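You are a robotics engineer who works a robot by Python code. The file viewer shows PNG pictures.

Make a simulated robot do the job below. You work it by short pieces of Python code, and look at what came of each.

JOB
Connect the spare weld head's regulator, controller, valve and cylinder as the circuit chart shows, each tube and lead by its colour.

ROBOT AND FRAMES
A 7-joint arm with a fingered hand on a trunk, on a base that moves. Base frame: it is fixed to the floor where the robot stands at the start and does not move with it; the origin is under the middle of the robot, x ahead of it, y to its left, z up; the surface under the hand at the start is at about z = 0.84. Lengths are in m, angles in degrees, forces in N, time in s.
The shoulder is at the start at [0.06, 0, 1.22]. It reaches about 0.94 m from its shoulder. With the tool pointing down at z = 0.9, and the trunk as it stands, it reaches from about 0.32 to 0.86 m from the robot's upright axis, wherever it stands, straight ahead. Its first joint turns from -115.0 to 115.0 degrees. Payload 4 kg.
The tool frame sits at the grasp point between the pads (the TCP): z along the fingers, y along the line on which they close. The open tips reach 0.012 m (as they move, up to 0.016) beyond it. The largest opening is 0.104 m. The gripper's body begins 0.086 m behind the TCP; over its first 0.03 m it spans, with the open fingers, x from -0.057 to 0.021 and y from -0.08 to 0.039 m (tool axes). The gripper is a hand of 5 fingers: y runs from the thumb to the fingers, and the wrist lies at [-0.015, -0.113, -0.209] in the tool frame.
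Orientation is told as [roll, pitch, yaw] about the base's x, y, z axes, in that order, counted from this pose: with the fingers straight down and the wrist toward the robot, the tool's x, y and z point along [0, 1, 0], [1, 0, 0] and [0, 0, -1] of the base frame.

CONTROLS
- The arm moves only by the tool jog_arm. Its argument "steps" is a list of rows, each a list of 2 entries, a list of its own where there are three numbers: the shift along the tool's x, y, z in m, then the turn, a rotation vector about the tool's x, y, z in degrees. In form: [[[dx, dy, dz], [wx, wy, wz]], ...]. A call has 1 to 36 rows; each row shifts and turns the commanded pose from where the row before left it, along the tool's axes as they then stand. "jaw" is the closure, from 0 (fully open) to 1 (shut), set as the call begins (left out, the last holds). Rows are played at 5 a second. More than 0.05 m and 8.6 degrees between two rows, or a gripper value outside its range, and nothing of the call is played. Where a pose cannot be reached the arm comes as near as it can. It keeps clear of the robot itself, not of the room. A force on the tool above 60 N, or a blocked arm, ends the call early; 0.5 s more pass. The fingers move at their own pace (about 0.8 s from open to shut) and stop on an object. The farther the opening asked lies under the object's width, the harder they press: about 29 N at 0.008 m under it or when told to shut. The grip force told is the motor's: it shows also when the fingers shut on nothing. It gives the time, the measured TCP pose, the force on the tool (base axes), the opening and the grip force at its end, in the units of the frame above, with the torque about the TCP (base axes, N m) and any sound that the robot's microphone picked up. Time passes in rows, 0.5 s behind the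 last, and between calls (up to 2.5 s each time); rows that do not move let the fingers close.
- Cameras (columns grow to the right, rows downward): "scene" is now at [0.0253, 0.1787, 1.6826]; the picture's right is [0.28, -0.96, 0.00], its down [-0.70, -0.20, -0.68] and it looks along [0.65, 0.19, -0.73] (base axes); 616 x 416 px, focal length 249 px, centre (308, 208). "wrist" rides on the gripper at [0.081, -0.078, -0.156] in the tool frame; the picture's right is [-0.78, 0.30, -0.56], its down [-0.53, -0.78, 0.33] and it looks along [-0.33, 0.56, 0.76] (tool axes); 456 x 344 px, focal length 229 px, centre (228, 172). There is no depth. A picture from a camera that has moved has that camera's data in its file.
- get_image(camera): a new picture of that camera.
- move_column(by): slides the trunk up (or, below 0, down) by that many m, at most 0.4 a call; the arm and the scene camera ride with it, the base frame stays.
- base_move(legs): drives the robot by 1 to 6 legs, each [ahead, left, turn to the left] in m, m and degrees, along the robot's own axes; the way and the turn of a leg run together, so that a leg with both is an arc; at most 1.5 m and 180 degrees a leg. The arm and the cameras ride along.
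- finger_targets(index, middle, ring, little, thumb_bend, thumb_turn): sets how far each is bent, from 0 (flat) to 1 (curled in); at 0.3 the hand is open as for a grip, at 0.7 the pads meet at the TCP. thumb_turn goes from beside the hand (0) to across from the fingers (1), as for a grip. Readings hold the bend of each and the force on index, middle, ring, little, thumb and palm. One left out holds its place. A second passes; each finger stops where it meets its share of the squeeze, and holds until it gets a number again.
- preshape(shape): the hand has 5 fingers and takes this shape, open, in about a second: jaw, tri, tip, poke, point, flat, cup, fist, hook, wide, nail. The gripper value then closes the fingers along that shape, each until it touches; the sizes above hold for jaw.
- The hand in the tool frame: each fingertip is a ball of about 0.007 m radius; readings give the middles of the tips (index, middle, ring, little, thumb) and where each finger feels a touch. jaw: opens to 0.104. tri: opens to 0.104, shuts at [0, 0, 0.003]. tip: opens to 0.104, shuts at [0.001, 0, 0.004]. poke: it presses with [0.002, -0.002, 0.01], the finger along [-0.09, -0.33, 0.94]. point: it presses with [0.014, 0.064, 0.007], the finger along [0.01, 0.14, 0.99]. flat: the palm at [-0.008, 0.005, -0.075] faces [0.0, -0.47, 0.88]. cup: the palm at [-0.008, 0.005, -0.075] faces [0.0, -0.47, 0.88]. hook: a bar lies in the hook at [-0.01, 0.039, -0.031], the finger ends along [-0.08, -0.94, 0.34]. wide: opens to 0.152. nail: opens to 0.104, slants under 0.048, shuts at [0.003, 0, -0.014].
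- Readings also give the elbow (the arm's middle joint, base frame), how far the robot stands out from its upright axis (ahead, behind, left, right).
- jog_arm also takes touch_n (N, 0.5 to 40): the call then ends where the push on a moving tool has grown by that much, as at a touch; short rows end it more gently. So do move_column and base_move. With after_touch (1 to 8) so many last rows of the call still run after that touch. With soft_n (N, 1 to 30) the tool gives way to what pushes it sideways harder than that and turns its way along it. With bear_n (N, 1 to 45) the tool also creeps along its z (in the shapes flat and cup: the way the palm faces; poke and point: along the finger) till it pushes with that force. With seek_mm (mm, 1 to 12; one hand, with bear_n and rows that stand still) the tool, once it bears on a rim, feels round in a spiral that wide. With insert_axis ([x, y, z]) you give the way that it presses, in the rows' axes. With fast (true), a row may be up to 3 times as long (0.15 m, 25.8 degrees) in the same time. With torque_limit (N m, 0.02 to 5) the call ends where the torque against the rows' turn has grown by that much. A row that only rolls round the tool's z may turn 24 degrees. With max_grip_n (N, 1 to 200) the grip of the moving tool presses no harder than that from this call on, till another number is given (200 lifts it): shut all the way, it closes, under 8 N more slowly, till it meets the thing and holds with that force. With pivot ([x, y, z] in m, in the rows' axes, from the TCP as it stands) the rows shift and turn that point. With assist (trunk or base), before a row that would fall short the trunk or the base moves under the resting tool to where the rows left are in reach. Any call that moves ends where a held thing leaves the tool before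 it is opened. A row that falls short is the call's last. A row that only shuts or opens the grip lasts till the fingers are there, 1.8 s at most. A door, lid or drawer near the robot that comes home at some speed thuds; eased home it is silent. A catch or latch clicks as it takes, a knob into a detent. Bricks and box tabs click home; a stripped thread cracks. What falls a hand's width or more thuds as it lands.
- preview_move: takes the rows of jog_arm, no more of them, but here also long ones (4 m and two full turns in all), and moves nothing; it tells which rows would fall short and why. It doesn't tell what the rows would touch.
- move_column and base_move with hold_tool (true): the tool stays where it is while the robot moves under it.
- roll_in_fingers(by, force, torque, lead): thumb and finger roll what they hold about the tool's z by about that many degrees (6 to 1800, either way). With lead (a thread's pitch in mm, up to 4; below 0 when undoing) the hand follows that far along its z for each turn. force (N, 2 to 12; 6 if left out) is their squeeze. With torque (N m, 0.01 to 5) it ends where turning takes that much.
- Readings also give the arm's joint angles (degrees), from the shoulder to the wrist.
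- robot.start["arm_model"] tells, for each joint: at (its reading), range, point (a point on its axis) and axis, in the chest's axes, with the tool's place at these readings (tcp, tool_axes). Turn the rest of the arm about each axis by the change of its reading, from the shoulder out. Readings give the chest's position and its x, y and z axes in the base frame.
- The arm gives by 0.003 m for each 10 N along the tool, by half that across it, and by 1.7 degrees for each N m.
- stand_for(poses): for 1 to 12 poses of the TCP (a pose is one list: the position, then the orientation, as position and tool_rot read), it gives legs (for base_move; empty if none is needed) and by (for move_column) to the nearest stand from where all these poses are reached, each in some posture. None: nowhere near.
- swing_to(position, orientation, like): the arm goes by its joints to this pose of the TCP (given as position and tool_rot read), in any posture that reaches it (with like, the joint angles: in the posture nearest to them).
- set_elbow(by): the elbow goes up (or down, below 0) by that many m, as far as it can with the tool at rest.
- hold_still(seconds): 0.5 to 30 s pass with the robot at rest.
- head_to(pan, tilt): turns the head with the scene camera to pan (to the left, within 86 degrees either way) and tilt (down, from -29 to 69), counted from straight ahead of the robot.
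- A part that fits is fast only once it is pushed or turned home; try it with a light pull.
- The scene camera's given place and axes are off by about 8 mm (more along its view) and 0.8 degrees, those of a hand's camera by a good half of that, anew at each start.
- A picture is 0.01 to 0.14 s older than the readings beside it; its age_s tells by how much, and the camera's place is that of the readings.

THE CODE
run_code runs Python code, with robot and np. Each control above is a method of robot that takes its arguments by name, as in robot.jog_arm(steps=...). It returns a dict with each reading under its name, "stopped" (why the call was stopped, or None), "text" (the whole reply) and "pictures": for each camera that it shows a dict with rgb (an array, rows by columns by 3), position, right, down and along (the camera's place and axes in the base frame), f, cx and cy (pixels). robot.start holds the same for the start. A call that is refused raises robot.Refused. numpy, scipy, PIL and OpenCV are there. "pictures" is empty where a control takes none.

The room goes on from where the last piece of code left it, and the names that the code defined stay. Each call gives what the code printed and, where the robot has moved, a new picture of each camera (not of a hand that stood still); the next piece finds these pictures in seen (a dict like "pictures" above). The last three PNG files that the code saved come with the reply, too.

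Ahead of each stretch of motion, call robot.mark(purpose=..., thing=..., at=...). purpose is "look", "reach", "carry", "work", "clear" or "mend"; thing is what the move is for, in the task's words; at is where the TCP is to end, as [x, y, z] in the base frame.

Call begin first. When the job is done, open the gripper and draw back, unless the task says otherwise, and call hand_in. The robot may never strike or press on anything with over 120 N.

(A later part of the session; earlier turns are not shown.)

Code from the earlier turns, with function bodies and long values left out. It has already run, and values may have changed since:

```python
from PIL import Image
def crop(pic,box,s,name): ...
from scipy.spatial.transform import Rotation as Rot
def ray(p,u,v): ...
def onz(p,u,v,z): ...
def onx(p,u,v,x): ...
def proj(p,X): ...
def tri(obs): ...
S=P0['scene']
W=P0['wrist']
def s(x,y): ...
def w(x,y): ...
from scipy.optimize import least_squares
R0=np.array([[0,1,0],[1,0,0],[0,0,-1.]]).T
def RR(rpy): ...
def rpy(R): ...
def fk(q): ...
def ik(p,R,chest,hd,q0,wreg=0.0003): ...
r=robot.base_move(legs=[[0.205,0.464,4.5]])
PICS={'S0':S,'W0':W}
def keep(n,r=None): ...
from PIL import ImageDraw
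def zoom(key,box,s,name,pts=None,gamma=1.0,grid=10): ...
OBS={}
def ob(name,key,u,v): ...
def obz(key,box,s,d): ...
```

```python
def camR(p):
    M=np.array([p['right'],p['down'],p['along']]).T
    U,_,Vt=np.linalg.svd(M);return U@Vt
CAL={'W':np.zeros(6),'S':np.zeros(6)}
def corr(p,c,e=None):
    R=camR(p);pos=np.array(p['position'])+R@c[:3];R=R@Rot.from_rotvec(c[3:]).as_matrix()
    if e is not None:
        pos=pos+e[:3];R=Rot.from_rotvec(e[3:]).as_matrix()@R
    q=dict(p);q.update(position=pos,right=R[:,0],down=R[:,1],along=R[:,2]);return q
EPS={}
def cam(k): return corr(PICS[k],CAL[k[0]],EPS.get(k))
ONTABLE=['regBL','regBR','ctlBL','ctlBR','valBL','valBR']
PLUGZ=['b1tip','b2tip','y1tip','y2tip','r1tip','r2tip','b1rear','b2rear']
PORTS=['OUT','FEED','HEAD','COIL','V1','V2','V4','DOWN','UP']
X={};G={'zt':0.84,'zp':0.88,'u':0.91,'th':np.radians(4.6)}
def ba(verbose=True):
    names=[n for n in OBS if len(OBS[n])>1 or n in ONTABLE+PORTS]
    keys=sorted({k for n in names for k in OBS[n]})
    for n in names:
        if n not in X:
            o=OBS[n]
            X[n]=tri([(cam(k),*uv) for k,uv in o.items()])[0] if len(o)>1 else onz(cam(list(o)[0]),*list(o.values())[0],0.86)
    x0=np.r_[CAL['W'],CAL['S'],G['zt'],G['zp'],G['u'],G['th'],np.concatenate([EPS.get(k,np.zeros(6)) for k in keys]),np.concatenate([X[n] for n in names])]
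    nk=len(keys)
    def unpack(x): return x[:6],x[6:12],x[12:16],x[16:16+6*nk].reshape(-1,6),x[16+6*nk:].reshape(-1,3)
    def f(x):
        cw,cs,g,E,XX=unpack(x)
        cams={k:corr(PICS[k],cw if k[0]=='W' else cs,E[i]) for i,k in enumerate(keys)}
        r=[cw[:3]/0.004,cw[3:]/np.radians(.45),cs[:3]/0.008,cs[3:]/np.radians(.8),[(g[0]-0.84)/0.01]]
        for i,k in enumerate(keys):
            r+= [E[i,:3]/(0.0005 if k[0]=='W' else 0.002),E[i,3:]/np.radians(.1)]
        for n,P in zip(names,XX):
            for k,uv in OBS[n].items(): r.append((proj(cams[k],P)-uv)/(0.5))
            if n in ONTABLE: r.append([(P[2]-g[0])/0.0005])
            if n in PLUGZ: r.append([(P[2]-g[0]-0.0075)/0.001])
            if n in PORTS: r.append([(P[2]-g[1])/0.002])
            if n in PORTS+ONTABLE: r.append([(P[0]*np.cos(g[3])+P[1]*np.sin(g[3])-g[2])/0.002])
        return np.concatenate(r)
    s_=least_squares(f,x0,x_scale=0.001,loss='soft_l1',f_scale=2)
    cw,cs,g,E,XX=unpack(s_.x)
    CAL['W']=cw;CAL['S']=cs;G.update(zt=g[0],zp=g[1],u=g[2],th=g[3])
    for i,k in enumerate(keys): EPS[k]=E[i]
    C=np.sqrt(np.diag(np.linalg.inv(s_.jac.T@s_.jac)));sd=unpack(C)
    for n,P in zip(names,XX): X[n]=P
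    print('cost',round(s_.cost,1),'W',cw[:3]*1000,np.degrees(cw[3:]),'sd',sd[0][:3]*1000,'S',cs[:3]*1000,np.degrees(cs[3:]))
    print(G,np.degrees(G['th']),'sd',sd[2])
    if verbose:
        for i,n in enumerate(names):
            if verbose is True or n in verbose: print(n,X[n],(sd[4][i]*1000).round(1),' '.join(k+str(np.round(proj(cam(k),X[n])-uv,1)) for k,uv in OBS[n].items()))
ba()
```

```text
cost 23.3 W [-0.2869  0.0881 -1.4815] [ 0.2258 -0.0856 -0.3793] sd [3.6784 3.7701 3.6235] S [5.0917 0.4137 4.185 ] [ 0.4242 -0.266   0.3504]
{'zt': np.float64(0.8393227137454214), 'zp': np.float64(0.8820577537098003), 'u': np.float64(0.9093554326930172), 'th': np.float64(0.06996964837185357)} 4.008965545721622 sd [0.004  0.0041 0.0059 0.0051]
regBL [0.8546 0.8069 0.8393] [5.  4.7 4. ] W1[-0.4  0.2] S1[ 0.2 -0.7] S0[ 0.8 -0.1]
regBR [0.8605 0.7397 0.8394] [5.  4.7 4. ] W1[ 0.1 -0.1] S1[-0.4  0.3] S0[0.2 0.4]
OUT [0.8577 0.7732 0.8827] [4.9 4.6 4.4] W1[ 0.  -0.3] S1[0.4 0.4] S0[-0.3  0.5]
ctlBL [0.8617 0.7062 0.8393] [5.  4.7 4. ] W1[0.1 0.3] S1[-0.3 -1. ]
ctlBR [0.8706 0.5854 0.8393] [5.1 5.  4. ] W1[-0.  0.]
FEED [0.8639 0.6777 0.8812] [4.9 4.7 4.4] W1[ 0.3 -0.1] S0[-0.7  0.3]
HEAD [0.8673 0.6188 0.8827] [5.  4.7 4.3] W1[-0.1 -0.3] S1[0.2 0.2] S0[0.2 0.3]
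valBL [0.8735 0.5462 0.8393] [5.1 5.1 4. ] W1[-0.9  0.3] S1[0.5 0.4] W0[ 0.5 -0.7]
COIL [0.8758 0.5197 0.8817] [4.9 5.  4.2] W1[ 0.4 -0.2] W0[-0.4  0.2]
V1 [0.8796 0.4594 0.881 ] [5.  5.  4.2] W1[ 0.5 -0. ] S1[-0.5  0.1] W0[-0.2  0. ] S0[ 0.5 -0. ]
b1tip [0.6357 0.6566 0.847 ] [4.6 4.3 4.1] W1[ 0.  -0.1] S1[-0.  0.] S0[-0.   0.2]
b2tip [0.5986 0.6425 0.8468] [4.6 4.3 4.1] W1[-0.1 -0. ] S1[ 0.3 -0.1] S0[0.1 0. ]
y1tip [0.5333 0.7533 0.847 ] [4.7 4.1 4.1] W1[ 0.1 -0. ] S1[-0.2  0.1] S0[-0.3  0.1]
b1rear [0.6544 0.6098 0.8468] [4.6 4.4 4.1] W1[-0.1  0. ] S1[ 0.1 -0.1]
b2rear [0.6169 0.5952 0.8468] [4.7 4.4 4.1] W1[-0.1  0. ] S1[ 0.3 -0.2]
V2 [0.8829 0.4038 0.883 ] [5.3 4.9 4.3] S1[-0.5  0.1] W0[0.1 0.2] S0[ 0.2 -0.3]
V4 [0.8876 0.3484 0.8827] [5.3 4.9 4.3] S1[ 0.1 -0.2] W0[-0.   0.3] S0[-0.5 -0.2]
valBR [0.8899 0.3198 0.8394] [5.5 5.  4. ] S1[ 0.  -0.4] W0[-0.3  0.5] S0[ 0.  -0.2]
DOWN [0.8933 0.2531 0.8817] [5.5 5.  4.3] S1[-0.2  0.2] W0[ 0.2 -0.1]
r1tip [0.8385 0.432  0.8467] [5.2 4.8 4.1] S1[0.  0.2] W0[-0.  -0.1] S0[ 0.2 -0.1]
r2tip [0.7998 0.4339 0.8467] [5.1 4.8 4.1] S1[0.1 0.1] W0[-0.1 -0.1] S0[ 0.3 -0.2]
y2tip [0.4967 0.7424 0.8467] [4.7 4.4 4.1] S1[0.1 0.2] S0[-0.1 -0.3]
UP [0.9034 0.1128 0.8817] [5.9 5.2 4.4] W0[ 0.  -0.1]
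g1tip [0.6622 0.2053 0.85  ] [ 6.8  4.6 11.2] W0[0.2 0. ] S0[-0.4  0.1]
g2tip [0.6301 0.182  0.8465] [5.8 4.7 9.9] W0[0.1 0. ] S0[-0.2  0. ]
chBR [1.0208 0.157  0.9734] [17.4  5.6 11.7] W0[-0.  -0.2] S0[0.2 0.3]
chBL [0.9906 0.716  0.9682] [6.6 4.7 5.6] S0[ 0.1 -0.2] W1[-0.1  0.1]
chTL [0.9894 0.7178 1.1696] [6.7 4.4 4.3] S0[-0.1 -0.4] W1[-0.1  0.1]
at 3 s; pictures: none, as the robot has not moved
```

```python
from scipy.interpolate import PchipInterpolator
ST={'r':r}
def cur():
    r=ST['r'];return np.array(r['position'],float),RR(r['tool_rot'])
def rows_from(poses,p=None,R=None):
    if p is None: p,R=cur()
    out=[]
    for q,Q in poses:
        out.append([[float(a) for a in R.T@(q-p)],[float(a) for a in Rot.from_matrix(R.T@Q).as_rotvec(degrees=True)]]);p,R=q,Q
    return out
def path(wps,ds=0.04,da=8.0,ease=True):
    """wps: list of (pos, [roll,pitch,yaw]) or (pos,R); smooth path from the present pose"""
    p,R=cur();P=[p];Q=[R]
    for a,b in wps:
        P.append(np.array(a,float));Q.append(RR(b) if np.ndim(b)==1 else b)
    # euler about tool axes (yaw first), unwrapped
    E=[Rot.from_matrix(R0.T@q).as_euler('ZXY',degrees=True) for q in Q]
    E=np.degrees(np.unwrap(np.radians(E),axis=0));P=np.array(P)
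    L=[max(np.linalg.norm(P[i+1]-P[i])/ds,np.degrees(Rot.from_matrix(Q[i].T@Q[i+1]).magnitude())/da,1e-3) for i in range(len(P)-1)]
    t=np.r_[0,np.cumsum(L)];F=PchipInterpolator(t,np.c_[P,E])
    tt=np.linspace(0,t[-1],400);V=F(tt);RS=Rot.from_euler('ZXY',V[:,3:],degrees=True)
    dl=np.maximum(np.linalg.norm(np.diff(V[:,:3],axis=0),axis=1)/ds,np.degrees((RS[:-1].inv()*RS[1:]).magnitude())/da)
    sl=np.r_[0,np.cumsum(dl+1e-9)];T=sl[-1]
    if ease and T>1.5:
        n=int(np.ceil(T+1.0));wt=np.ones(n);wt[0]=0.55;wt[-1]=0.45
    else:
        n=max(1,int(np.ceil(T)));wt=np.ones(n)
    ss=np.cumsum(wt)/wt.sum()*T
    V=F(np.interp(ss,sl,tt))
    return [(v[:3],R0@Rot.from_euler('ZXY',v[3:],degrees=True).as_matrix()) for v in V]
def show(r,keys=('stopped','position','tool_rot','wrist_force','finger_gap','finger_force','finger forces','joint angles')):
    print(' | '.join(f"{k}: {r.get(k)}" for k in keys))
def go(wps,ds=0.04,da=8.0,ease=True,full=False,**kw):
    rows=rows_from(path(wps,ds,da,ease))
    r=robot.jog_arm(steps=rows,**kw);ST['r']=r
    if full: print(r['text'])
    else: print(len(rows),'rows',end=' ');show(r)
    return r
def prev(wps,**kw):
    rows=rows_from(path(wps,**kw));print(len(rows),robot.preview_move(steps=rows)['text'])
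prev([([0.73,0.53,1.03],[0,0,-40]),([0.78,0.47,0.97],[0,0,-120]),([0.80,0.465,0.92],[0,0,-178]),([0.80,0.465,0.85],[0,0,-178])])
for cz in (1.22,1.12):
    q=np.array(r['joint angles'])
    for p_,R_ in path([([0.73,0.53,1.03],[0,0,-40]),([0.78,0.47,0.97],[0,0,-120]),([0.80,0.465,0.92],[0,0,-178]),([0.80,0.465,0.85],[0,0,-178])]):
        q,e,er=ik(p_,R_,np.array([0.188,0.477,cz]),4.4,q)
    print(cz,q.round(0),e,er,fk(q)[2][3]+[0.188,0.477,cz])
```

```text
26 every row is in reach
fingertips at the last pose, as now bent (base frame): [[0.741, 0.456, 0.846], [0.739, 0.473, 0.845], [0.739, 0.49, 0.849], [0.74, 0.505, 0.868], [0.858, 0.466, 0.847]]
1.22 [ -2.  94. -32.  23.  29. 103. 172.] 1.1837499390067089e-05 0.005101614650273379 [0.5956 0.4889 1.1977]
1.12 [ -2.  79. -22.  34.  18. 106. 172.] 6.320227402429794e-07 0.00013260890051176137 [0.5903 0.4891 1.1847]
at 3 s; pictures: scene, wrist
```

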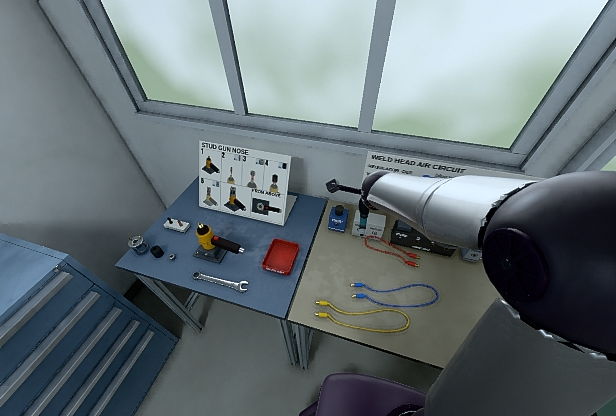

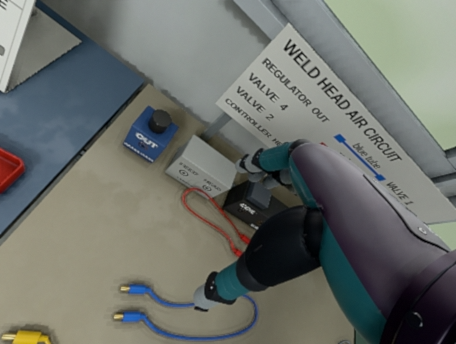

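```python
robot.mark(purpose="reach",thing="red tube's near plug",at=[0.80,0.465,0.852])
r=robot.head_to(pan=-12,tilt=50)
r=robot.move_column(by=-0.10)
r=robot.preshape(shape="tip");ST['r']=r
print(r['text'])
keep(2)
zoom('W2',(0,0,456,344),3,'a.png',grid=20);
```

```text
time: 7.1
position: [0.7061, 0.6739, 1.0393]
tool_rot: [-0.1, 0.1, 4.4]
wrist_force: [0.4, -0.4, 0.8]
wrist_torque: [0.01, 0.02, 0.02]
finger_gap: 0.1034
finger_force: 0.1
shape: tip
bend: [0.31, 0.92, 0.93, 0.93, 0.3, 0.97]
finger forces: [0.1, 0.0, 0.0, 0.0, 0.0, 0.0]
fingertips: [[0.0009, 0.0579, 0.0025], [-0.0088, -0.0028, -0.0458], [-0.024, -0.0069, -0.0515], [-0.0374, -0.0097, -0.0572], [-0.0003, -0.059, 0.0026]]
joint angles: [-24.8, 16.7, -3.7, 109.3, -32.3, 22.4, 48.2]
elbow: [0.3364, 0.5298, 1.4536]
trunk travel left (down, up): [-0.7, 0.29]
robot x, y, heading: [0.1866, 0.481, 4.4]
stands out: [0.598, 0.276, 0.276, 0.276]
chest position: [0.1893, 0.4779, 1.1193]
chest axes: [[0.9971, 0.0762, -0.0011], [-0.0762, 0.9971, -0.0011], [0.001, 0.0012, 1.0]]
head pan, tilt: [-11.9, 50.0]
at 7 s; pictures: scene, wrist, a.png
```

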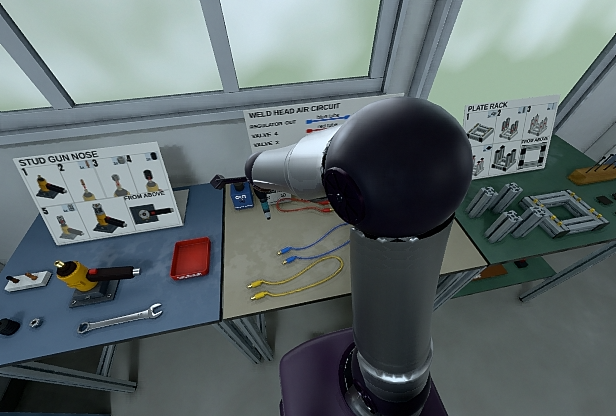

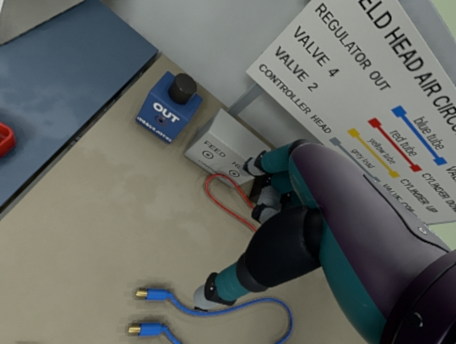

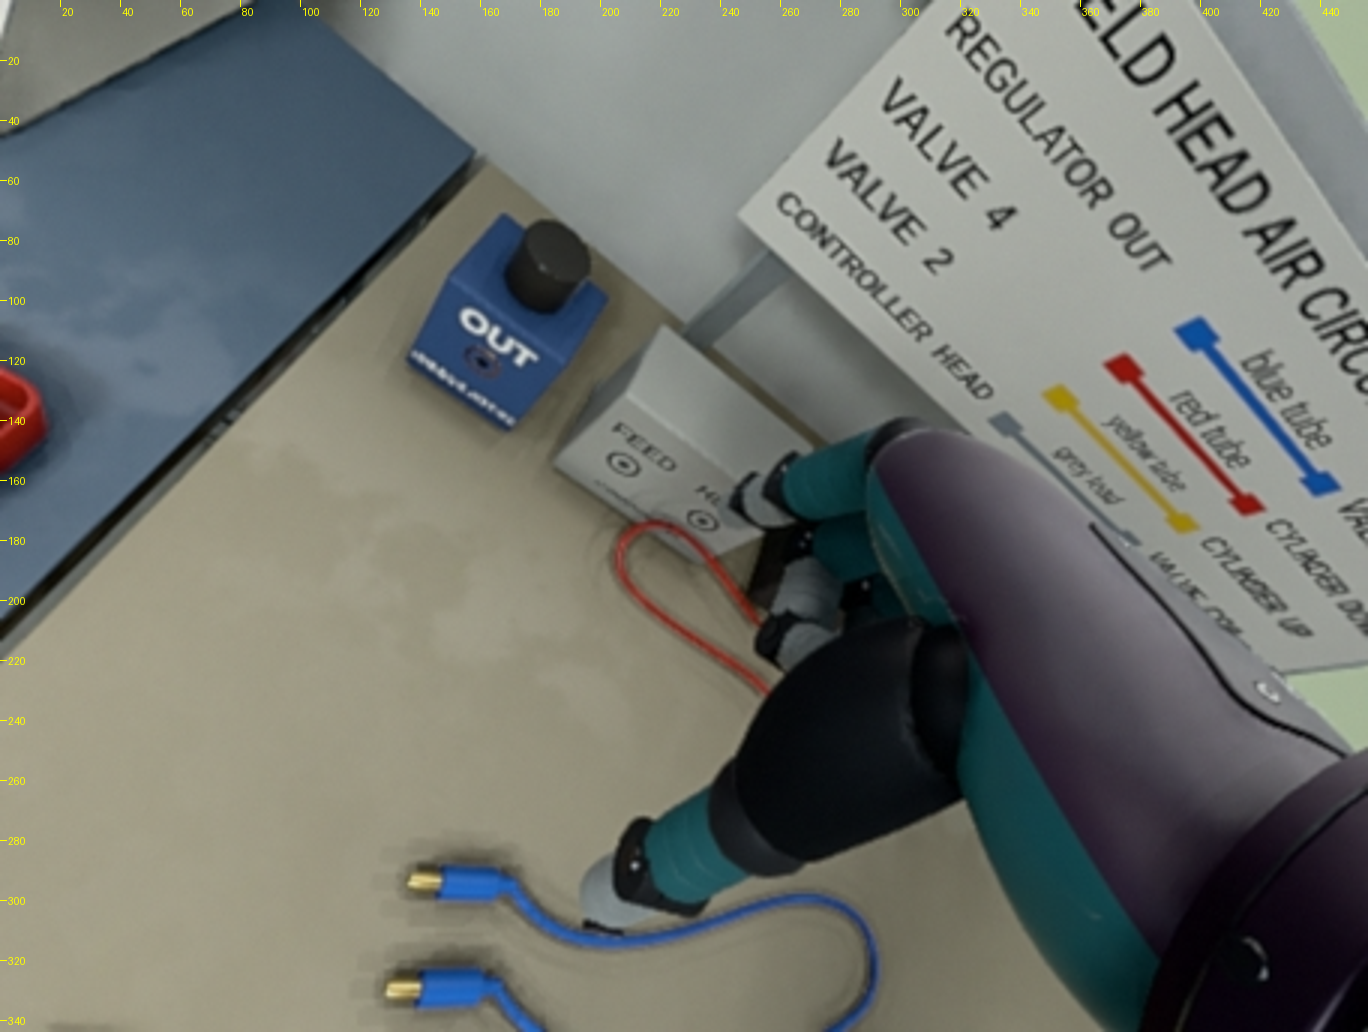

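```python
p,R=cur();W2=PICS['W2']
CT=R.T@(W2['position']-p);CR=R.T@camR(W2);print(CT,CR)
def wcam(p,R,cal=True):
    if np.ndim(R)==1:R=RR(R)
    M=R@CR;q=dict(position=np.array(p)+R@CT,right=M[:,0],down=M[:,1],along=M[:,2],f=W2['f'],cx=228.,cy=172.)
    return corr(q,CAL['W']) if cal else q
for pp,yw in [([0.73,0.53,0.98],-40),([0.74,0.50,0.97],-60),([0.75,0.48,0.96],-80),([0.77,0.47,0.95],-100),([0.80,0.465,0.89],-178)]:
    c=wcam(pp,[0,0,yw]);print(pp,yw,c['position'],{n:tuple(int(a) for a in proj(c,X[n])) for n in ['HEAD','COIL','V1','V2','V4','DOWN','UP','r1tip','r2tip','g1tip']})
zoom('W2',(125,60,265,200),8,'a.png',gamma=0.8);
zoom('W2',(120,270,240,344),8,'b.png',pts=[p+R@np.array(t) for t in r['fingertips']]);
```

```text
[ 0.0811 -0.0779 -0.1563] [[-0.7761 -0.5344 -0.3348]
 [ 0.296  -0.7775  0.5548]
 [-0.5569  0.3315  0.7616]]
[0.73, 0.53, 0.98] -40 [0.7222 0.6433 1.1372] {'HEAD': (73, 120), 'COIL': (162, 118), 'V1': (201, 119), 'V2': (230, 118), 'V4': (253, 118), 'DOWN': (285, 119), 'UP': (321, 118), 'r1tip': (211, 153), 'r2tip': (216, 175), 'g1tip': (324, 227)}
[0.74, 0.5, 0.97] -60 [0.7714 0.6092 1.1272] {'HEAD': (-18, 175), 'COIL': (102, 130), 'V1': (150, 114), 'V2': (184, 102), 'V4': (210, 92), 'DOWN': (244, 81), 'UP': (280, 68), 'r1tip': (174, 147), 'r2tip': (187, 170), 'g1tip': (307, 183)}
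[0.75, 0.48, 0.96] -80 [0.8169 0.5718 1.1172] {'HEAD': (-81, 296), 'COIL': (52, 176), 'V1': (102, 133), 'V2': (137, 103), 'V4': (162, 80), 'DOWN': (197, 51), 'UP': (230, 22), 'r1tip': (142, 157), 'r2tip': (166, 178), 'g1tip': (287, 145)}
[0.77, 0.47, 0.95] -100 [0.8642 0.5334 1.1072] {'HEAD': (-26, 434), 'COIL': (52, 249), 'V1': (84, 178), 'V2': (107, 127), 'V4': (124, 87), 'DOWN': (147, 35), 'UP': (171, -18), 'r1tip': (132, 180), 'r2tip': (163, 194), 'g1tip': (266, 112)}
[0.8, 0.465, 0.89] -178 [0.8816 0.386  1.0472] {'HEAD': (328, 367), 'COIL': (243, 341), 'V1': (172, 316), 'V2': (89, 287), 'V4': (-26, 250), 'DOWN': (-353, 136), 'UP': (-2254, -505), 'r1tip': (152, 243), 'r2tip': (176, 206), 'g1tip': (43, -40)}
at 7 s; pictures: a.png, b.png
```

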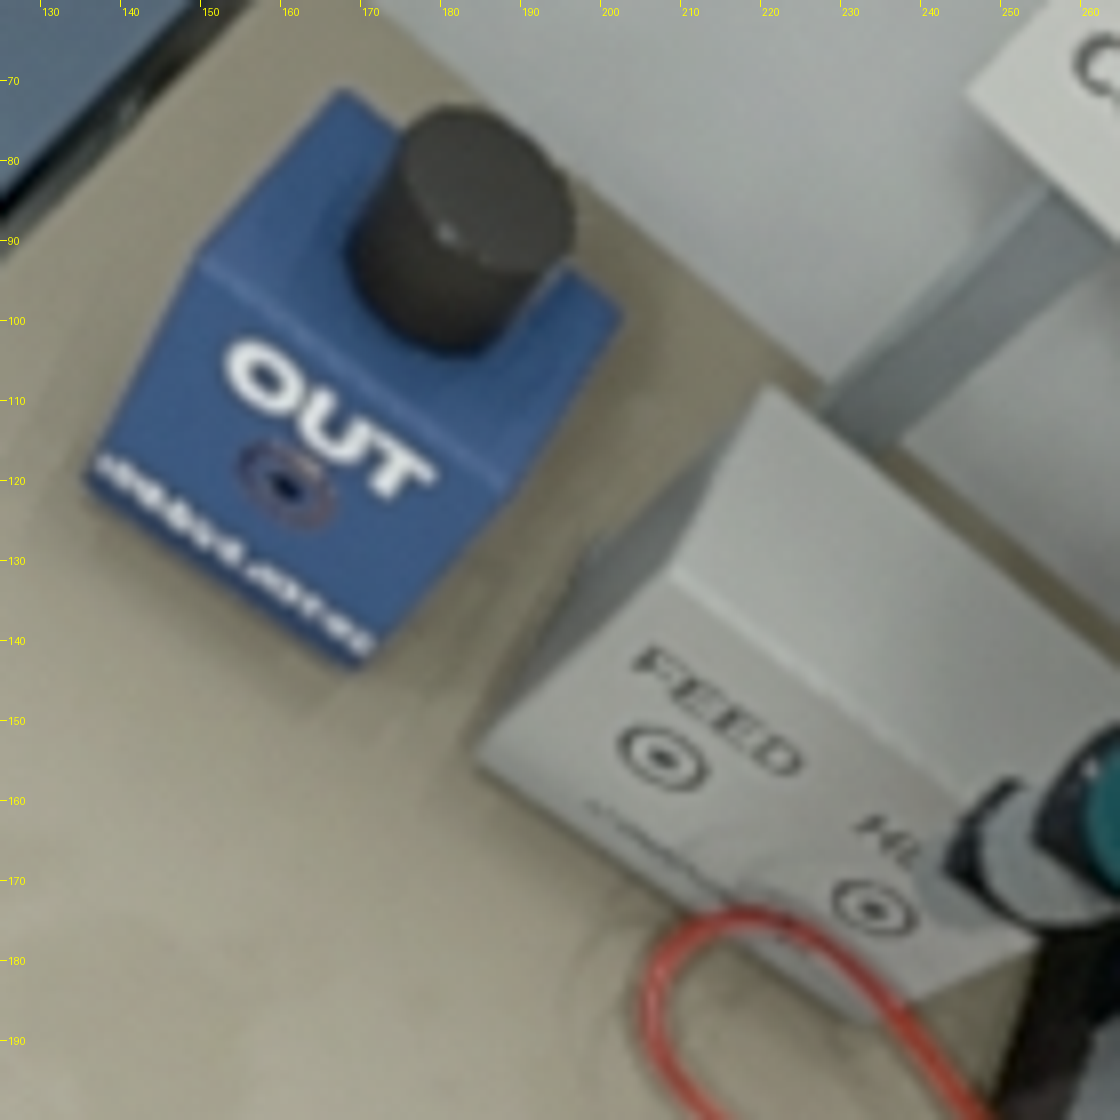

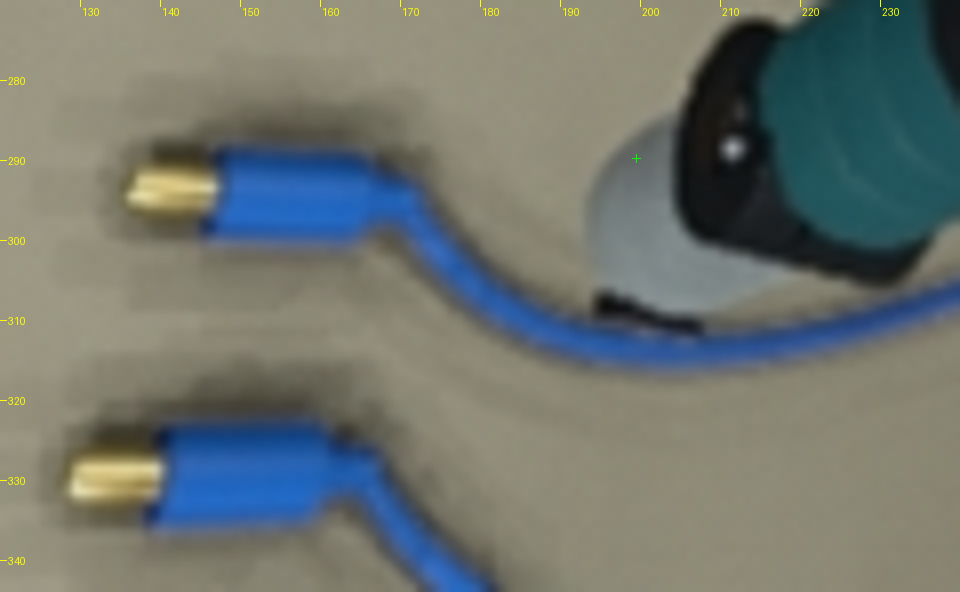

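```python
obz('W2',(125,60),8,dict(regBL=(82,482),regBR=(355,674),regTL=(197,257),regTR=(508,495),OUT=(286,484),ctlBL=(473,760),ctlTL=(670,570),FEED=(662,759),HEAD=(873,909),chBL=(966,93),regKL=(343,88),regKR=(623,316),ctlKL=(767,384)))
obz('W1',(115,100),7,dict(regKL=(236,39),regKR=(445,188),ctlKL=(552,240)))
obz('W2',(120,270),8,dict(b1tip=(127,192),b2tip=(68,480),b1rear=(415,203),b2rear=(378,472)))
r=go([([0.735,0.50,0.97],[0,0,-60])],jaw=0.75,full=True)
keep(3,r)
zoom('W3',(60,40,320,230),5,'a.png',gamma=0.7);
```

```text
time: 10.2
position: [0.7349, 0.4993, 0.9709]
tool_rot: [0.1, 0.0, -59.9]
wrist_force: [0.0, 0.3, 0.0]
wrist_torque: [0.04, 0.01, -0.01]
finger_gap: 0.0262
finger_force: 0.0
shape: tip
bend: [0.59, 0.93, 0.95, 0.96, 0.6, 1.0]
finger forces: [0.1, 0.0, 0.1, 0.1, 0.0, 0.1]
fingertips: [[-0.0008, 0.0206, 0.0034], [-0.0091, -0.0043, -0.0476], [-0.0249, -0.0069, -0.0546], [-0.0361, -0.0077, -0.0626], [-0.0003, -0.0203, 0.0031]]
joint angles: [-31.6, 32.9, -27.5, 103.6, -33.3, 40.0, 98.4]
elbow: [0.4018, 0.5936, 1.4148]
joints allow a turn about the tool's z of: [140.0, -270.0]
trunk travel left (down, up): [-0.7, 0.29]
robot x, y, heading: [0.1866, 0.481, 4.4]
stands out: [0.584, 0.276, 0.276, 0.276]
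chest position: [0.1897, 0.4779, 1.1193]
chest axes: [[0.9971, 0.0761, -0.0014], [-0.0761, 0.9971, -0.001], [0.0014, 0.0011, 1.0]]
head pan, tilt: [-12.0, 50.0]
at 10 s; pictures: scene, wrist, a.png
```

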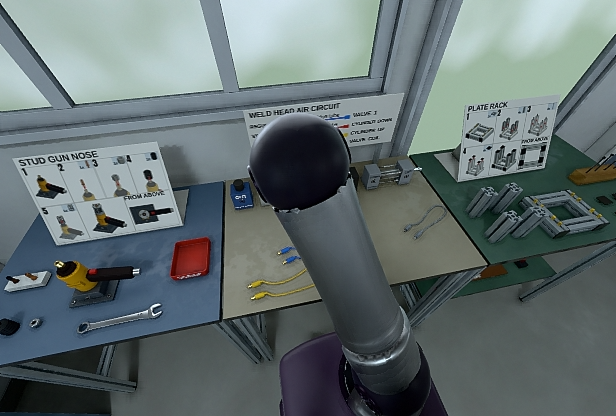

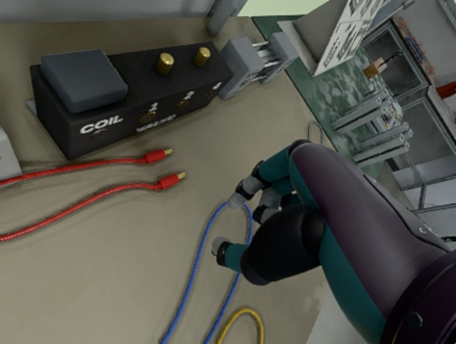

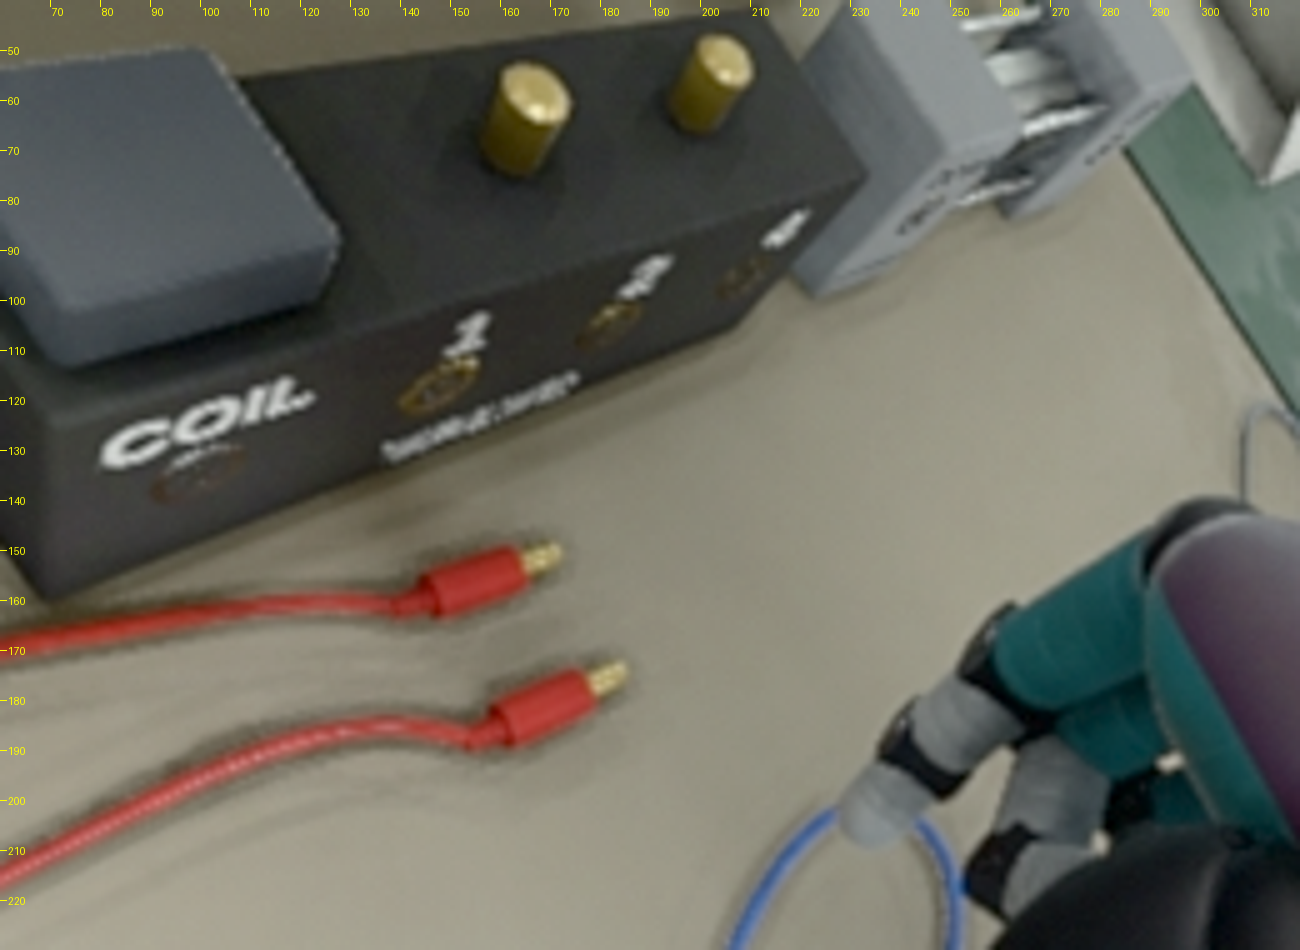

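```python
zoom('W3',(130,135,260,275),8,'a.png',gamma=0.8);
zoom('W3',(20,30,130,170),8,'b.png',gamma=0.6);
zoom('W3',(130,25,305,135),8,'c.png',gamma=0.6);
```

```text
at 10 s; pictures: a.png, b.png, c.png
```

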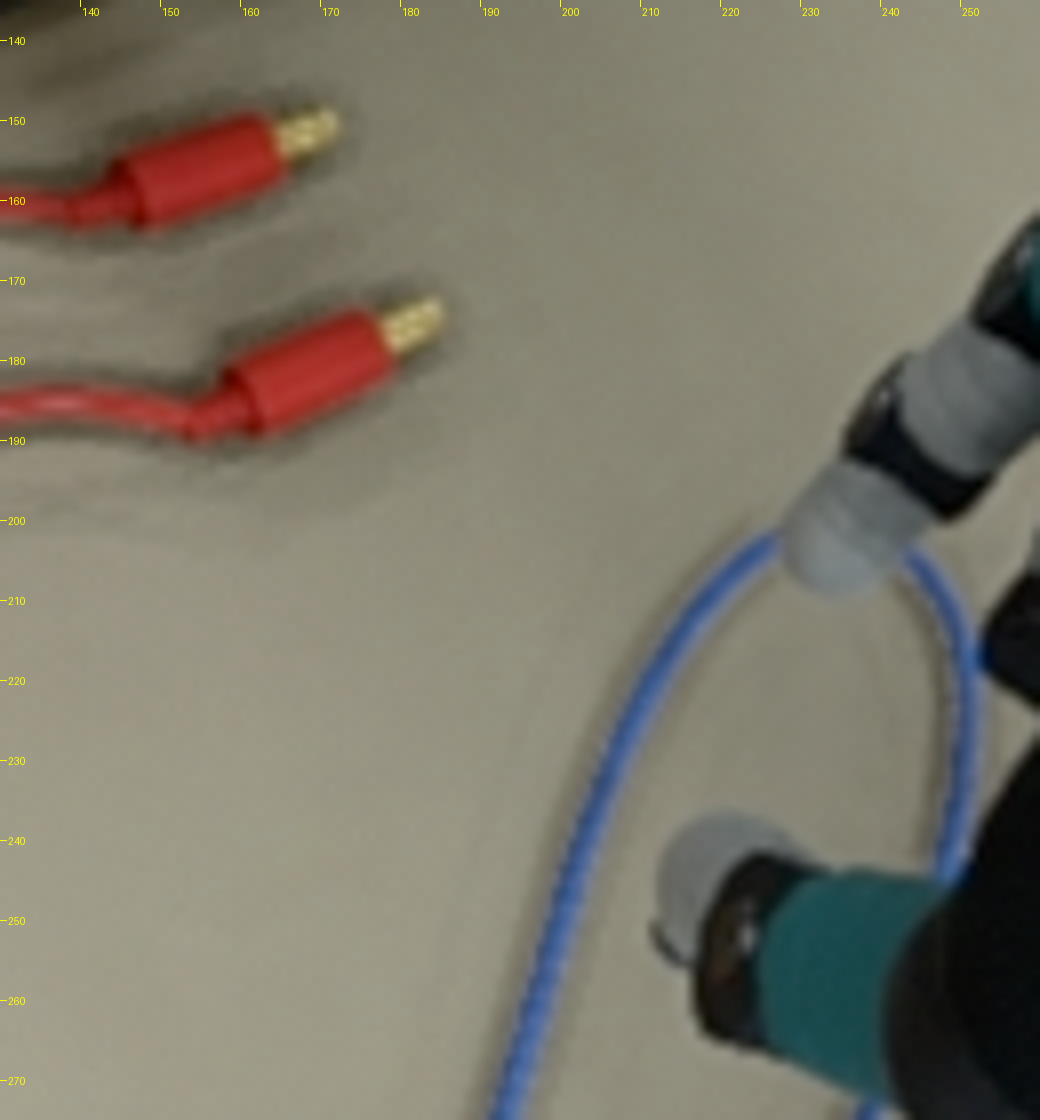

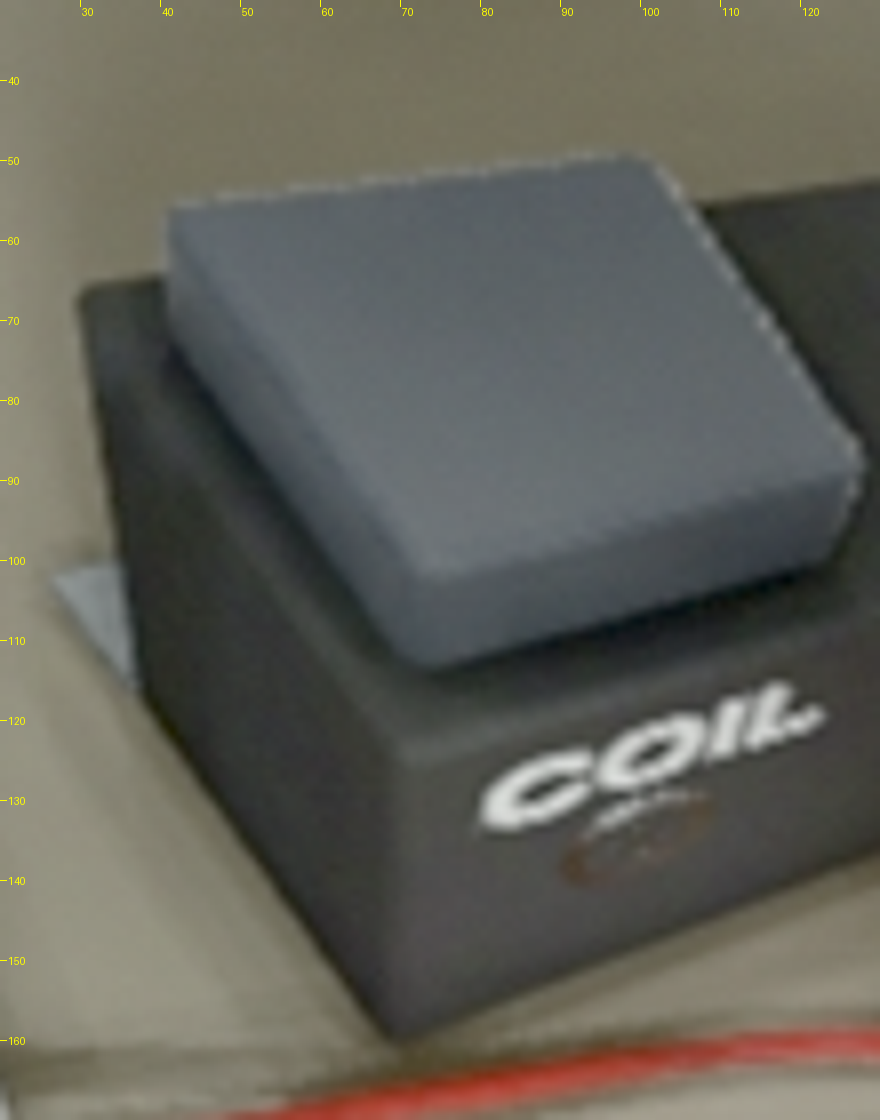

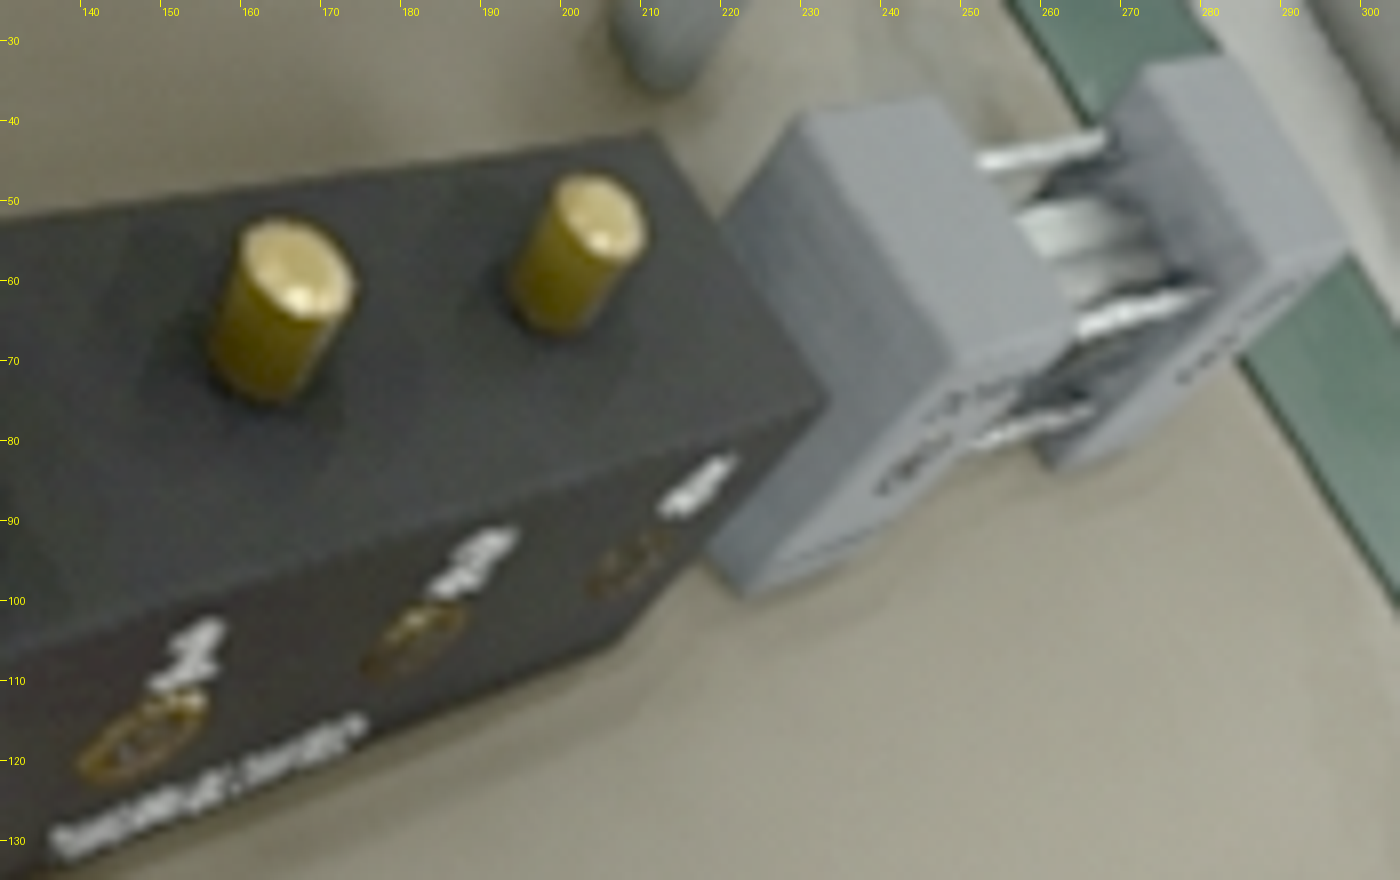

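```python
obz('W3',(130,135),8,dict(r1tip=(338,122),r2tip=(441,313),r1rear=(72,212),r2rear=(188,425)))
obz('W3',(20,30),8,dict(COIL=(638,840),valBL=(398,1043),valTL=(402,752)))
obz('W3',(130,25),8,dict(V1=(144,738),V2=(414,642),V4=(630,563),valBR=(616,644),valTR=(830,400),DOWN=(910,470),UP=(1205,358),c1BL=(740,599),c2BL=(1055,475),c1TL=(950,368),br1=(297,268),br2=(600,216),valKR=(652,130)))
obz('W0',(0,0),4,dict(c1BL=(672,360),c2BL=(857,487),c1TL=(722,279),valTR=(655,214),valKR=(694,168),br2=(597,90)))
ONTABLE+=['c1BL','c2BL'];PLUGZ+=['r1rear','r2rear']
TOOLOBS=[((-0.0004,0.0203,0.0033),(234.6,202.5)),((-0.0003,-0.0203,0.0031),(221,245.2)),((-0.0003,-0.059,0.0026),(204,297))]
TC=dict(position=CT,right=CR[:,0],down=CR[:,1],along=CR[:,2],f=W2['f'],cx=228.,cy=172.)
print([proj(TC,t)-uv for t,uv in TOOLOBS])
def ba(verbose=True,tool=True):
    names=[n for n in OBS if len(OBS[n])>1 or n in ONTABLE+PORTS+PLUGZ]
    keys=sorted({k for n in names for k in OBS[n]})
    for n in names:
        if n not in X:
            o=OBS[n]
            X[n]=tri([(cam(k),*uv) for k,uv in o.items()])[0] if len(o)>1 else onz(cam(list(o)[0]),*list(o.values())[0],0.85)
    x0=np.r_[CAL['W'],CAL['S'],G['zt'],G['zp'],G['u'],G['th'],np.concatenate([EPS.get(k,np.zeros(6)) for k in keys]),np.concatenate([X[n] for n in names])]
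    nk=len(keys)
    def unpack(x): return x[:6],x[6:12],x[12:16],x[16:16+6*nk].reshape(-1,6),x[16+6*nk:].reshape(-1,3)
    def f(x):
        cw,cs,g,E,XX=unpack(x)
        cams={k:corr(PICS[k],cw if k[0]=='W' else cs,E[i]) for i,k in enumerate(keys)}
        r=[cw[:3]/0.004,cw[3:]/np.radians(.45),cs[:3]/0.008,cs[3:]/np.radians(.8),[(g[0]-ZT[0])/ZT[1]]]
        if tool:
            c=corr(TC,cw)
            for t,uv in TOOLOBS: r.append((proj(c,t)-uv)/1.2)
        for i,k in enumerate(keys):
            r+= [E[i,:3]/(0.0006 if k[0]=='W' else 0.002),E[i,3:]/np.radians(.1 if k[0]=='W' else .15)]
        for n,P in zip(names,XX):
            for k,uv in OBS[n].items(): r.append((proj(cams[k],P)-uv)/(0.5))
            if n in ONTABLE: r.append([(P[2]-g[0])/0.0007])
            if n in PLUGZ: r.append([(P[2]-g[0]-0.0072)/0.001])
            if n in PORTS: r.append([(P[2]-g[1])/0.001])
            if n in PORTS+ONTABLE: r.append([(P[0]*np.cos(g[3])+P[1]*np.sin(g[3])-g[2])/0.0015])
        return np.concatenate(r)
    s_=least_squares(f,x0,x_scale=0.001,loss='soft_l1',f_scale=2,max_nfev=25)
    cw,cs,g,E,XX=unpack(s_.x)
    CAL['W']=cw;CAL['S']=cs;G.update(zt=g[0],zp=g[1],u=g[2],th=g[3])
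    for i,k in enumerate(keys): EPS[k]=E[i]
    C=np.sqrt(np.diag(np.linalg.inv(s_.jac.T@s_.jac)));sd=unpack(C)
    for n,P in zip(names,XX): X[n]=P
    print('cost',round(s_.cost,1),'W',cw[:3]*1000,np.degrees(cw[3:]),'sd',sd[0][:3]*1000,'S',cs[:3]*1000,np.degrees(cs[3:]))
    print(g,np.degrees(G['th']),'sd',sd[2],'tool',[(proj(corr(TC,cw),t)-uv).round(1) for t,uv in TOOLOBS])
    if verbose:
        for i,n in enumerate(names):
            if verbose is True or n in verbose: print(n,X[n],(sd[4][i]*1000).round(1),' '.join(k+str(np.round(proj(cam(k),X[n])-uv,1)) for k,uv in OBS[n].items()))
ZT=[0.84,0.01]
ba(False,tool=False)
ba()
```

```text
[array([-2.7159, -7.7714]), array([-3.8437, -7.6861]), array([-4.4816, -7.2445])]
cost 36.0 W [-4.7594 -2.7208 -3.4932] [ 0.4312 -0.1665 -0.4353] sd [2.7933 2.2442 3.1717] S [ 1.2069 -0.3742  7.0221] [ 0.4786 -0.414   0.2629]
[0.8406 0.8838 0.9096 0.0711] 4.074753645418412 sd [0.0041 0.0041 0.0023 0.0039] tool [array([ 3. , -3.3]), array([ 2.4, -3.7]), array([ 2.5, -3.9])]
cost 37.9 W [-3.0058 -6.5237 -4.7567] [ 0.2237 -0.0917 -0.4536] sd [0.801  1.0295 1.9742] S [ 1.1531 -2.5196  5.0576] [ 0.5165 -0.3497  0.3333]
[0.8433 0.8865 0.9102 0.0693] 3.9733248300751374 sd [0.0025 0.0024 0.0021 0.0037] tool [array([ 0.6, -0.1]), array([-0.1, -0.4]), array([-0.1, -0.6])]
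regBL [0.8561 0.8135 0.8433] [1.5 1.5 2.6] W1[-0.4 -0.2] S1[ 0.1 -0.8] S0[ 0.8 -0.2] W2[-0.1  0.4]
regBR [0.8611 0.7457 0.8434] [1.4 1.4 2.6] W1[0.1 0.1] S1[-0.4  0.4] S0[0.3 0.5] W2[-0.  -0.2]
regTL [0.8558 0.8134 0.9257] [5.  1.8 6.9] W1[0. 0.] W2[-0. -0.]
regTR [0.8675 0.7458 0.9166] [5.7 1.4 7.6] W1[0.2 0.1] W2[-0.1 -0.1]
OUT [0.8583 0.7797 0.8866] [1.5 1.4 2.6] W1[-0.1 -0.2] S1[0.3 0.4] S0[-0.3  0.5] W2[ 0.2 -0.1]
ctlBL [0.8625 0.7128 0.8431] [1.4 1.4 2.6] W1[-0.1  0.3] S1[-0.3 -1. ] W2[ 0.2 -0. ]
ctlBR [0.8715 0.592  0.8433] [1.4 1.8 2.6] W1[-0.   0.1]
ctlTL [0.8584 0.7145 0.9404] [5.1 1.6 6.7] W1[-0.1 -0.2] W2[0.1 0.1]
FEED [0.8643 0.6846 0.8861] [1.4 1.4 2.6] W1[ 0.2 -0.1] S0[-0.9  0.2] W2[ 0.2 -0. ]
HEAD [0.8682 0.6252 0.8867] [1.3 1.4 2.6] W1[-0.1 -0.2] S1[0.2 0.2] S0[0.2 0.3] W2[-0.  -0.2]
valBL [0.8749 0.5536 0.8431] [1.1 1.3 2.6] W1[-1.1  0.1] S1[0.3 0.3] W0[ 0.2 -0.8] W3[ 0.2 -0. ]
COIL [0.8758 0.5261 0.8864] [1.1 1.4 2.5] W1[0.6 0.3] W0[-0.5  0.3] W3[-0.2 -0.2]
V1 [0.8801 0.4658 0.8862] [1.1 1.5 2.5] W1[0.9 0.3] S1[-0.3  0. ] W0[-0.1 -0.1] S0[ 0.5 -0.2] W3[-0.2  0.1]
b1tip [0.6373 0.6631 0.8505] [0.9 1.3 2.6] W1[-0.1 -0.1] S1[-0.1 -0. ] S0[-0.   0.2] W2[0.1 0.1]
b2tip [0.6005 0.6486 0.8504] [1.  1.3 2.6] W1[ 0.1 -0.2] S1[ 0.3 -0.2] S0[ 0.2 -0. ] W2[-0.2  0.2]
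y1tip [0.5349 0.7595 0.8506] [1.2 1.3 2.6] W1[0.2 0. ] S1[-0.3  0.1] S0[-0.3  0.1]
b1rear [0.6557 0.6163 0.8504] [0.9 1.4 2.6] W1[-0.2  0.1] S1[ 0.1 -0.1] W2[ 0.1 -0.1]
b2rear [0.6185 0.6014 0.8504] [1.  1.4 2.6] W1[-0. -0.] S1[ 0.3 -0.2] W2[-0.1  0. ]
V2 [0.8837 0.4108 0.8869] [1.2 1.6 2.5] S1[-0.5  0.1] W0[-0.   0.3] S0[ 0.1 -0.3] W3[-0.  -0.1]
V4 [0.8879 0.3554 0.887 ] [1.3 1.6 2.5] S1[ 0.2 -0.1] W0[-0.1  0.6] S0[-0.5 -0.2] W3[-0.1 -0.1]
valBR [0.8908 0.327  0.8434] [1.4 1.7 2.5] S1[ 0.1 -0.4] W0[-0.4  0.7] S0[-0.  -0.2] W3[0. 0.]
DOWN [0.8935 0.2608 0.8861] [1.5 1.7 2.5] S1[-0.2  0.2] W0[-0.1 -0. ] W3[ 0.1 -0.4]
r1tip [0.8395 0.4388 0.8507] [1.2 1.4 2.5] S1[0.1 0.2] W0[-0.1  0.1] S0[ 0.2 -0.1] W3[-0.1 -0. ]
r2tip [0.8011 0.4407 0.8505] [1.1 1.4 2.5] S1[0.1 0.1] W0[-0.2  0.1] S0[ 0.2 -0.2] W3[-0. -0.]
y2tip [0.4982 0.7484 0.8503] [1.9 2.  2.6] S1[0.1 0.2] S0[-0.1 -0.3]
UP [0.9038 0.1205 0.8868] [2.  2.  2.6] W0[0.1 0. ] W3[-0.2  0. ]
g1tip [0.6655 0.2122 0.8514] [ 5.2  1.7 10.4] W0[0.2 0. ] S0[-0.4  0.1]
g2tip [0.6332 0.1888 0.8482] [3.9 1.8 9.1] W0[0.1 0. ] S0[-0.2  0. ]
chBR [1.0225 0.1646 0.9771] [16.6  2.9 10.7] W0[-0.  -0.1] S0[0.1 0.2]
chBL [0.9914 0.7227 0.9719] [4.  1.6 3.7] S0[ 0.1 -0.2] W1[-0.1  0. ] W2[0. 0.]
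chTL [0.9908 0.7245 1.1727] [4.9 1.7 2.9] S0[-0.  -0.3] W1[-0.   0.1]
regKL [0.9144 0.8176 0.9244] [6.  1.9 6.7] W2[0.1 0. ] W1[-0.1 -0.1]
regKR [0.9233 0.7496 0.9203] [6.6 1.5 7.3] W2[-0.2 -0.1] W1[0.2 0.2]
ctlKL [0.9227 0.718  0.9336] [6.2 1.6 6.7] W2[-0. -0.] W1[0. 0.]
r1rear [0.8425 0.489  0.8505] [1.2 1.5 2.7] W3[ 0. -0.]
r2rear [0.8038 0.4908 0.8505] [1.1 1.5 2.7] W3[ 0. -0.]
valTR [0.8902 0.3289 0.9268] [1.4 1.7 2.4] W3[ 0.  -0.2] W0[-0.3  0.2]
c1BL [0.8928 0.2839 0.8431] [1.5 1.7 2.5] W3[0.2 0. ] W0[-0.  -0.2]
c2BL [0.9026 0.1416 0.8432] [1.9 2.  2.6] W3[ 0.2 -0.3] W0[-0.3  0.1]
c1TL [0.8943 0.2823 0.9209] [1.6 1.9 2.5] W3[-0.1  0.5] W0[ 0.6 -0.5]
br2 [0.9153 0.3837 0.9471] [1.3 1.7 2.4] W3[-0.1  0.3] W0[ 0.4 -0.3]
valKR [0.9492 0.3308 0.9245] [1.6 1.9 2.6] W3[-0.1  0.4] W0[ 0.6 -0.5]
at 10 s; pictures: none, as the robot has not moved
```

```python
c=cam('W3');b=onz(c,73,113.5,0.927);print('coil block foot',b,onz(c,123,100.5,0.927),'top',onx(c,73,102,b[0]))
wp=[([0.775,0.485,0.945],[0,0,-125]),([0.803,0.4747,0.885],[0,0,-183])]
prev(wp+[([0.803,0.4747,0.852],[0,0,-183])])
```

```text
coil block foot [0.8833 0.5496 0.927 ] [0.8857 0.5035 0.927 ] top [0.8833 0.5502 0.9445]
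18 every row is in reach
fingertips at the last pose, as now bent (base frame): [[0.781, 0.474, 0.848], [0.806, 0.482, 0.899], [0.81, 0.497, 0.907], [0.811, 0.508, 0.914], [0.822, 0.472, 0.849]]
at 10 s; pictures: scene, wrist
```

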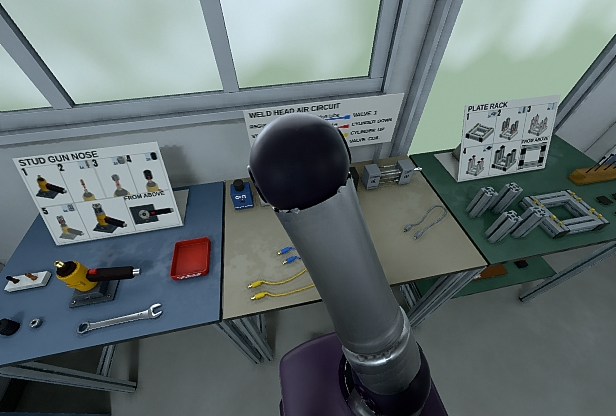

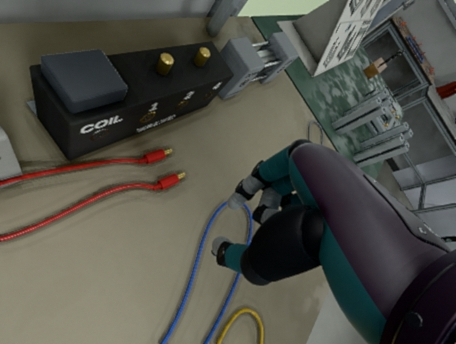

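```python
r=go(wp,full=True)
keep(4,r)
zoom('W4',(130,150,290,290),7,'a.png',pts=[X[n] for n in('r1tip','r2tip','r1rear','r2rear')] and [proj(cam('W4'),X[n]) for n in('r1tip','r2tip','r1rear','r2rear')],gamma=0.8);
```

```text
time: 14.2
position: [0.8021, 0.4729, 0.8839]
tool_rot: [0.2, 0.1, 176.8]
wrist_force: [0.0, -0.5, -0.4]
wrist_torque: [0.03, -0.01, -0.02]
finger_gap: 0.0262
finger_force: 0.0
shape: tip
bend: [0.59, 0.93, 0.95, 0.96, 0.6, 1.0]
finger forces: [0.0, 0.1, 0.0, 0.0, 0.0, 0.0]
fingertips: [[-0.0008, 0.0206, 0.0034], [-0.0091, -0.0043, -0.0476], [-0.0249, -0.0069, -0.0546], [-0.0361, -0.0077, -0.0626], [-0.0003, -0.0203, 0.0031]]
joint angles: [-6.2, 77.7, -36.2, 35.9, 32.3, 109.8, 172.4]
elbow: [0.5836, 0.5454, 1.197]
joints allow a turn about the tool's z of: [0.0, -360.0]
trunk travel left (down, up): [-0.7, 0.29]
robot x, y, heading: [0.1866, 0.481, 4.4]
stands out: [0.788, 0.276, 0.276, 0.276]
chest position: [0.1911, 0.4778, 1.1228]
chest axes: [[0.9971, 0.0762, -0.0023], [-0.0762, 0.9971, -0.0006], [0.0023, 0.0008, 1.0]]
head pan, tilt: [-12.0, 50.0]
at 14 s; pictures: scene, wrist, a.png
```

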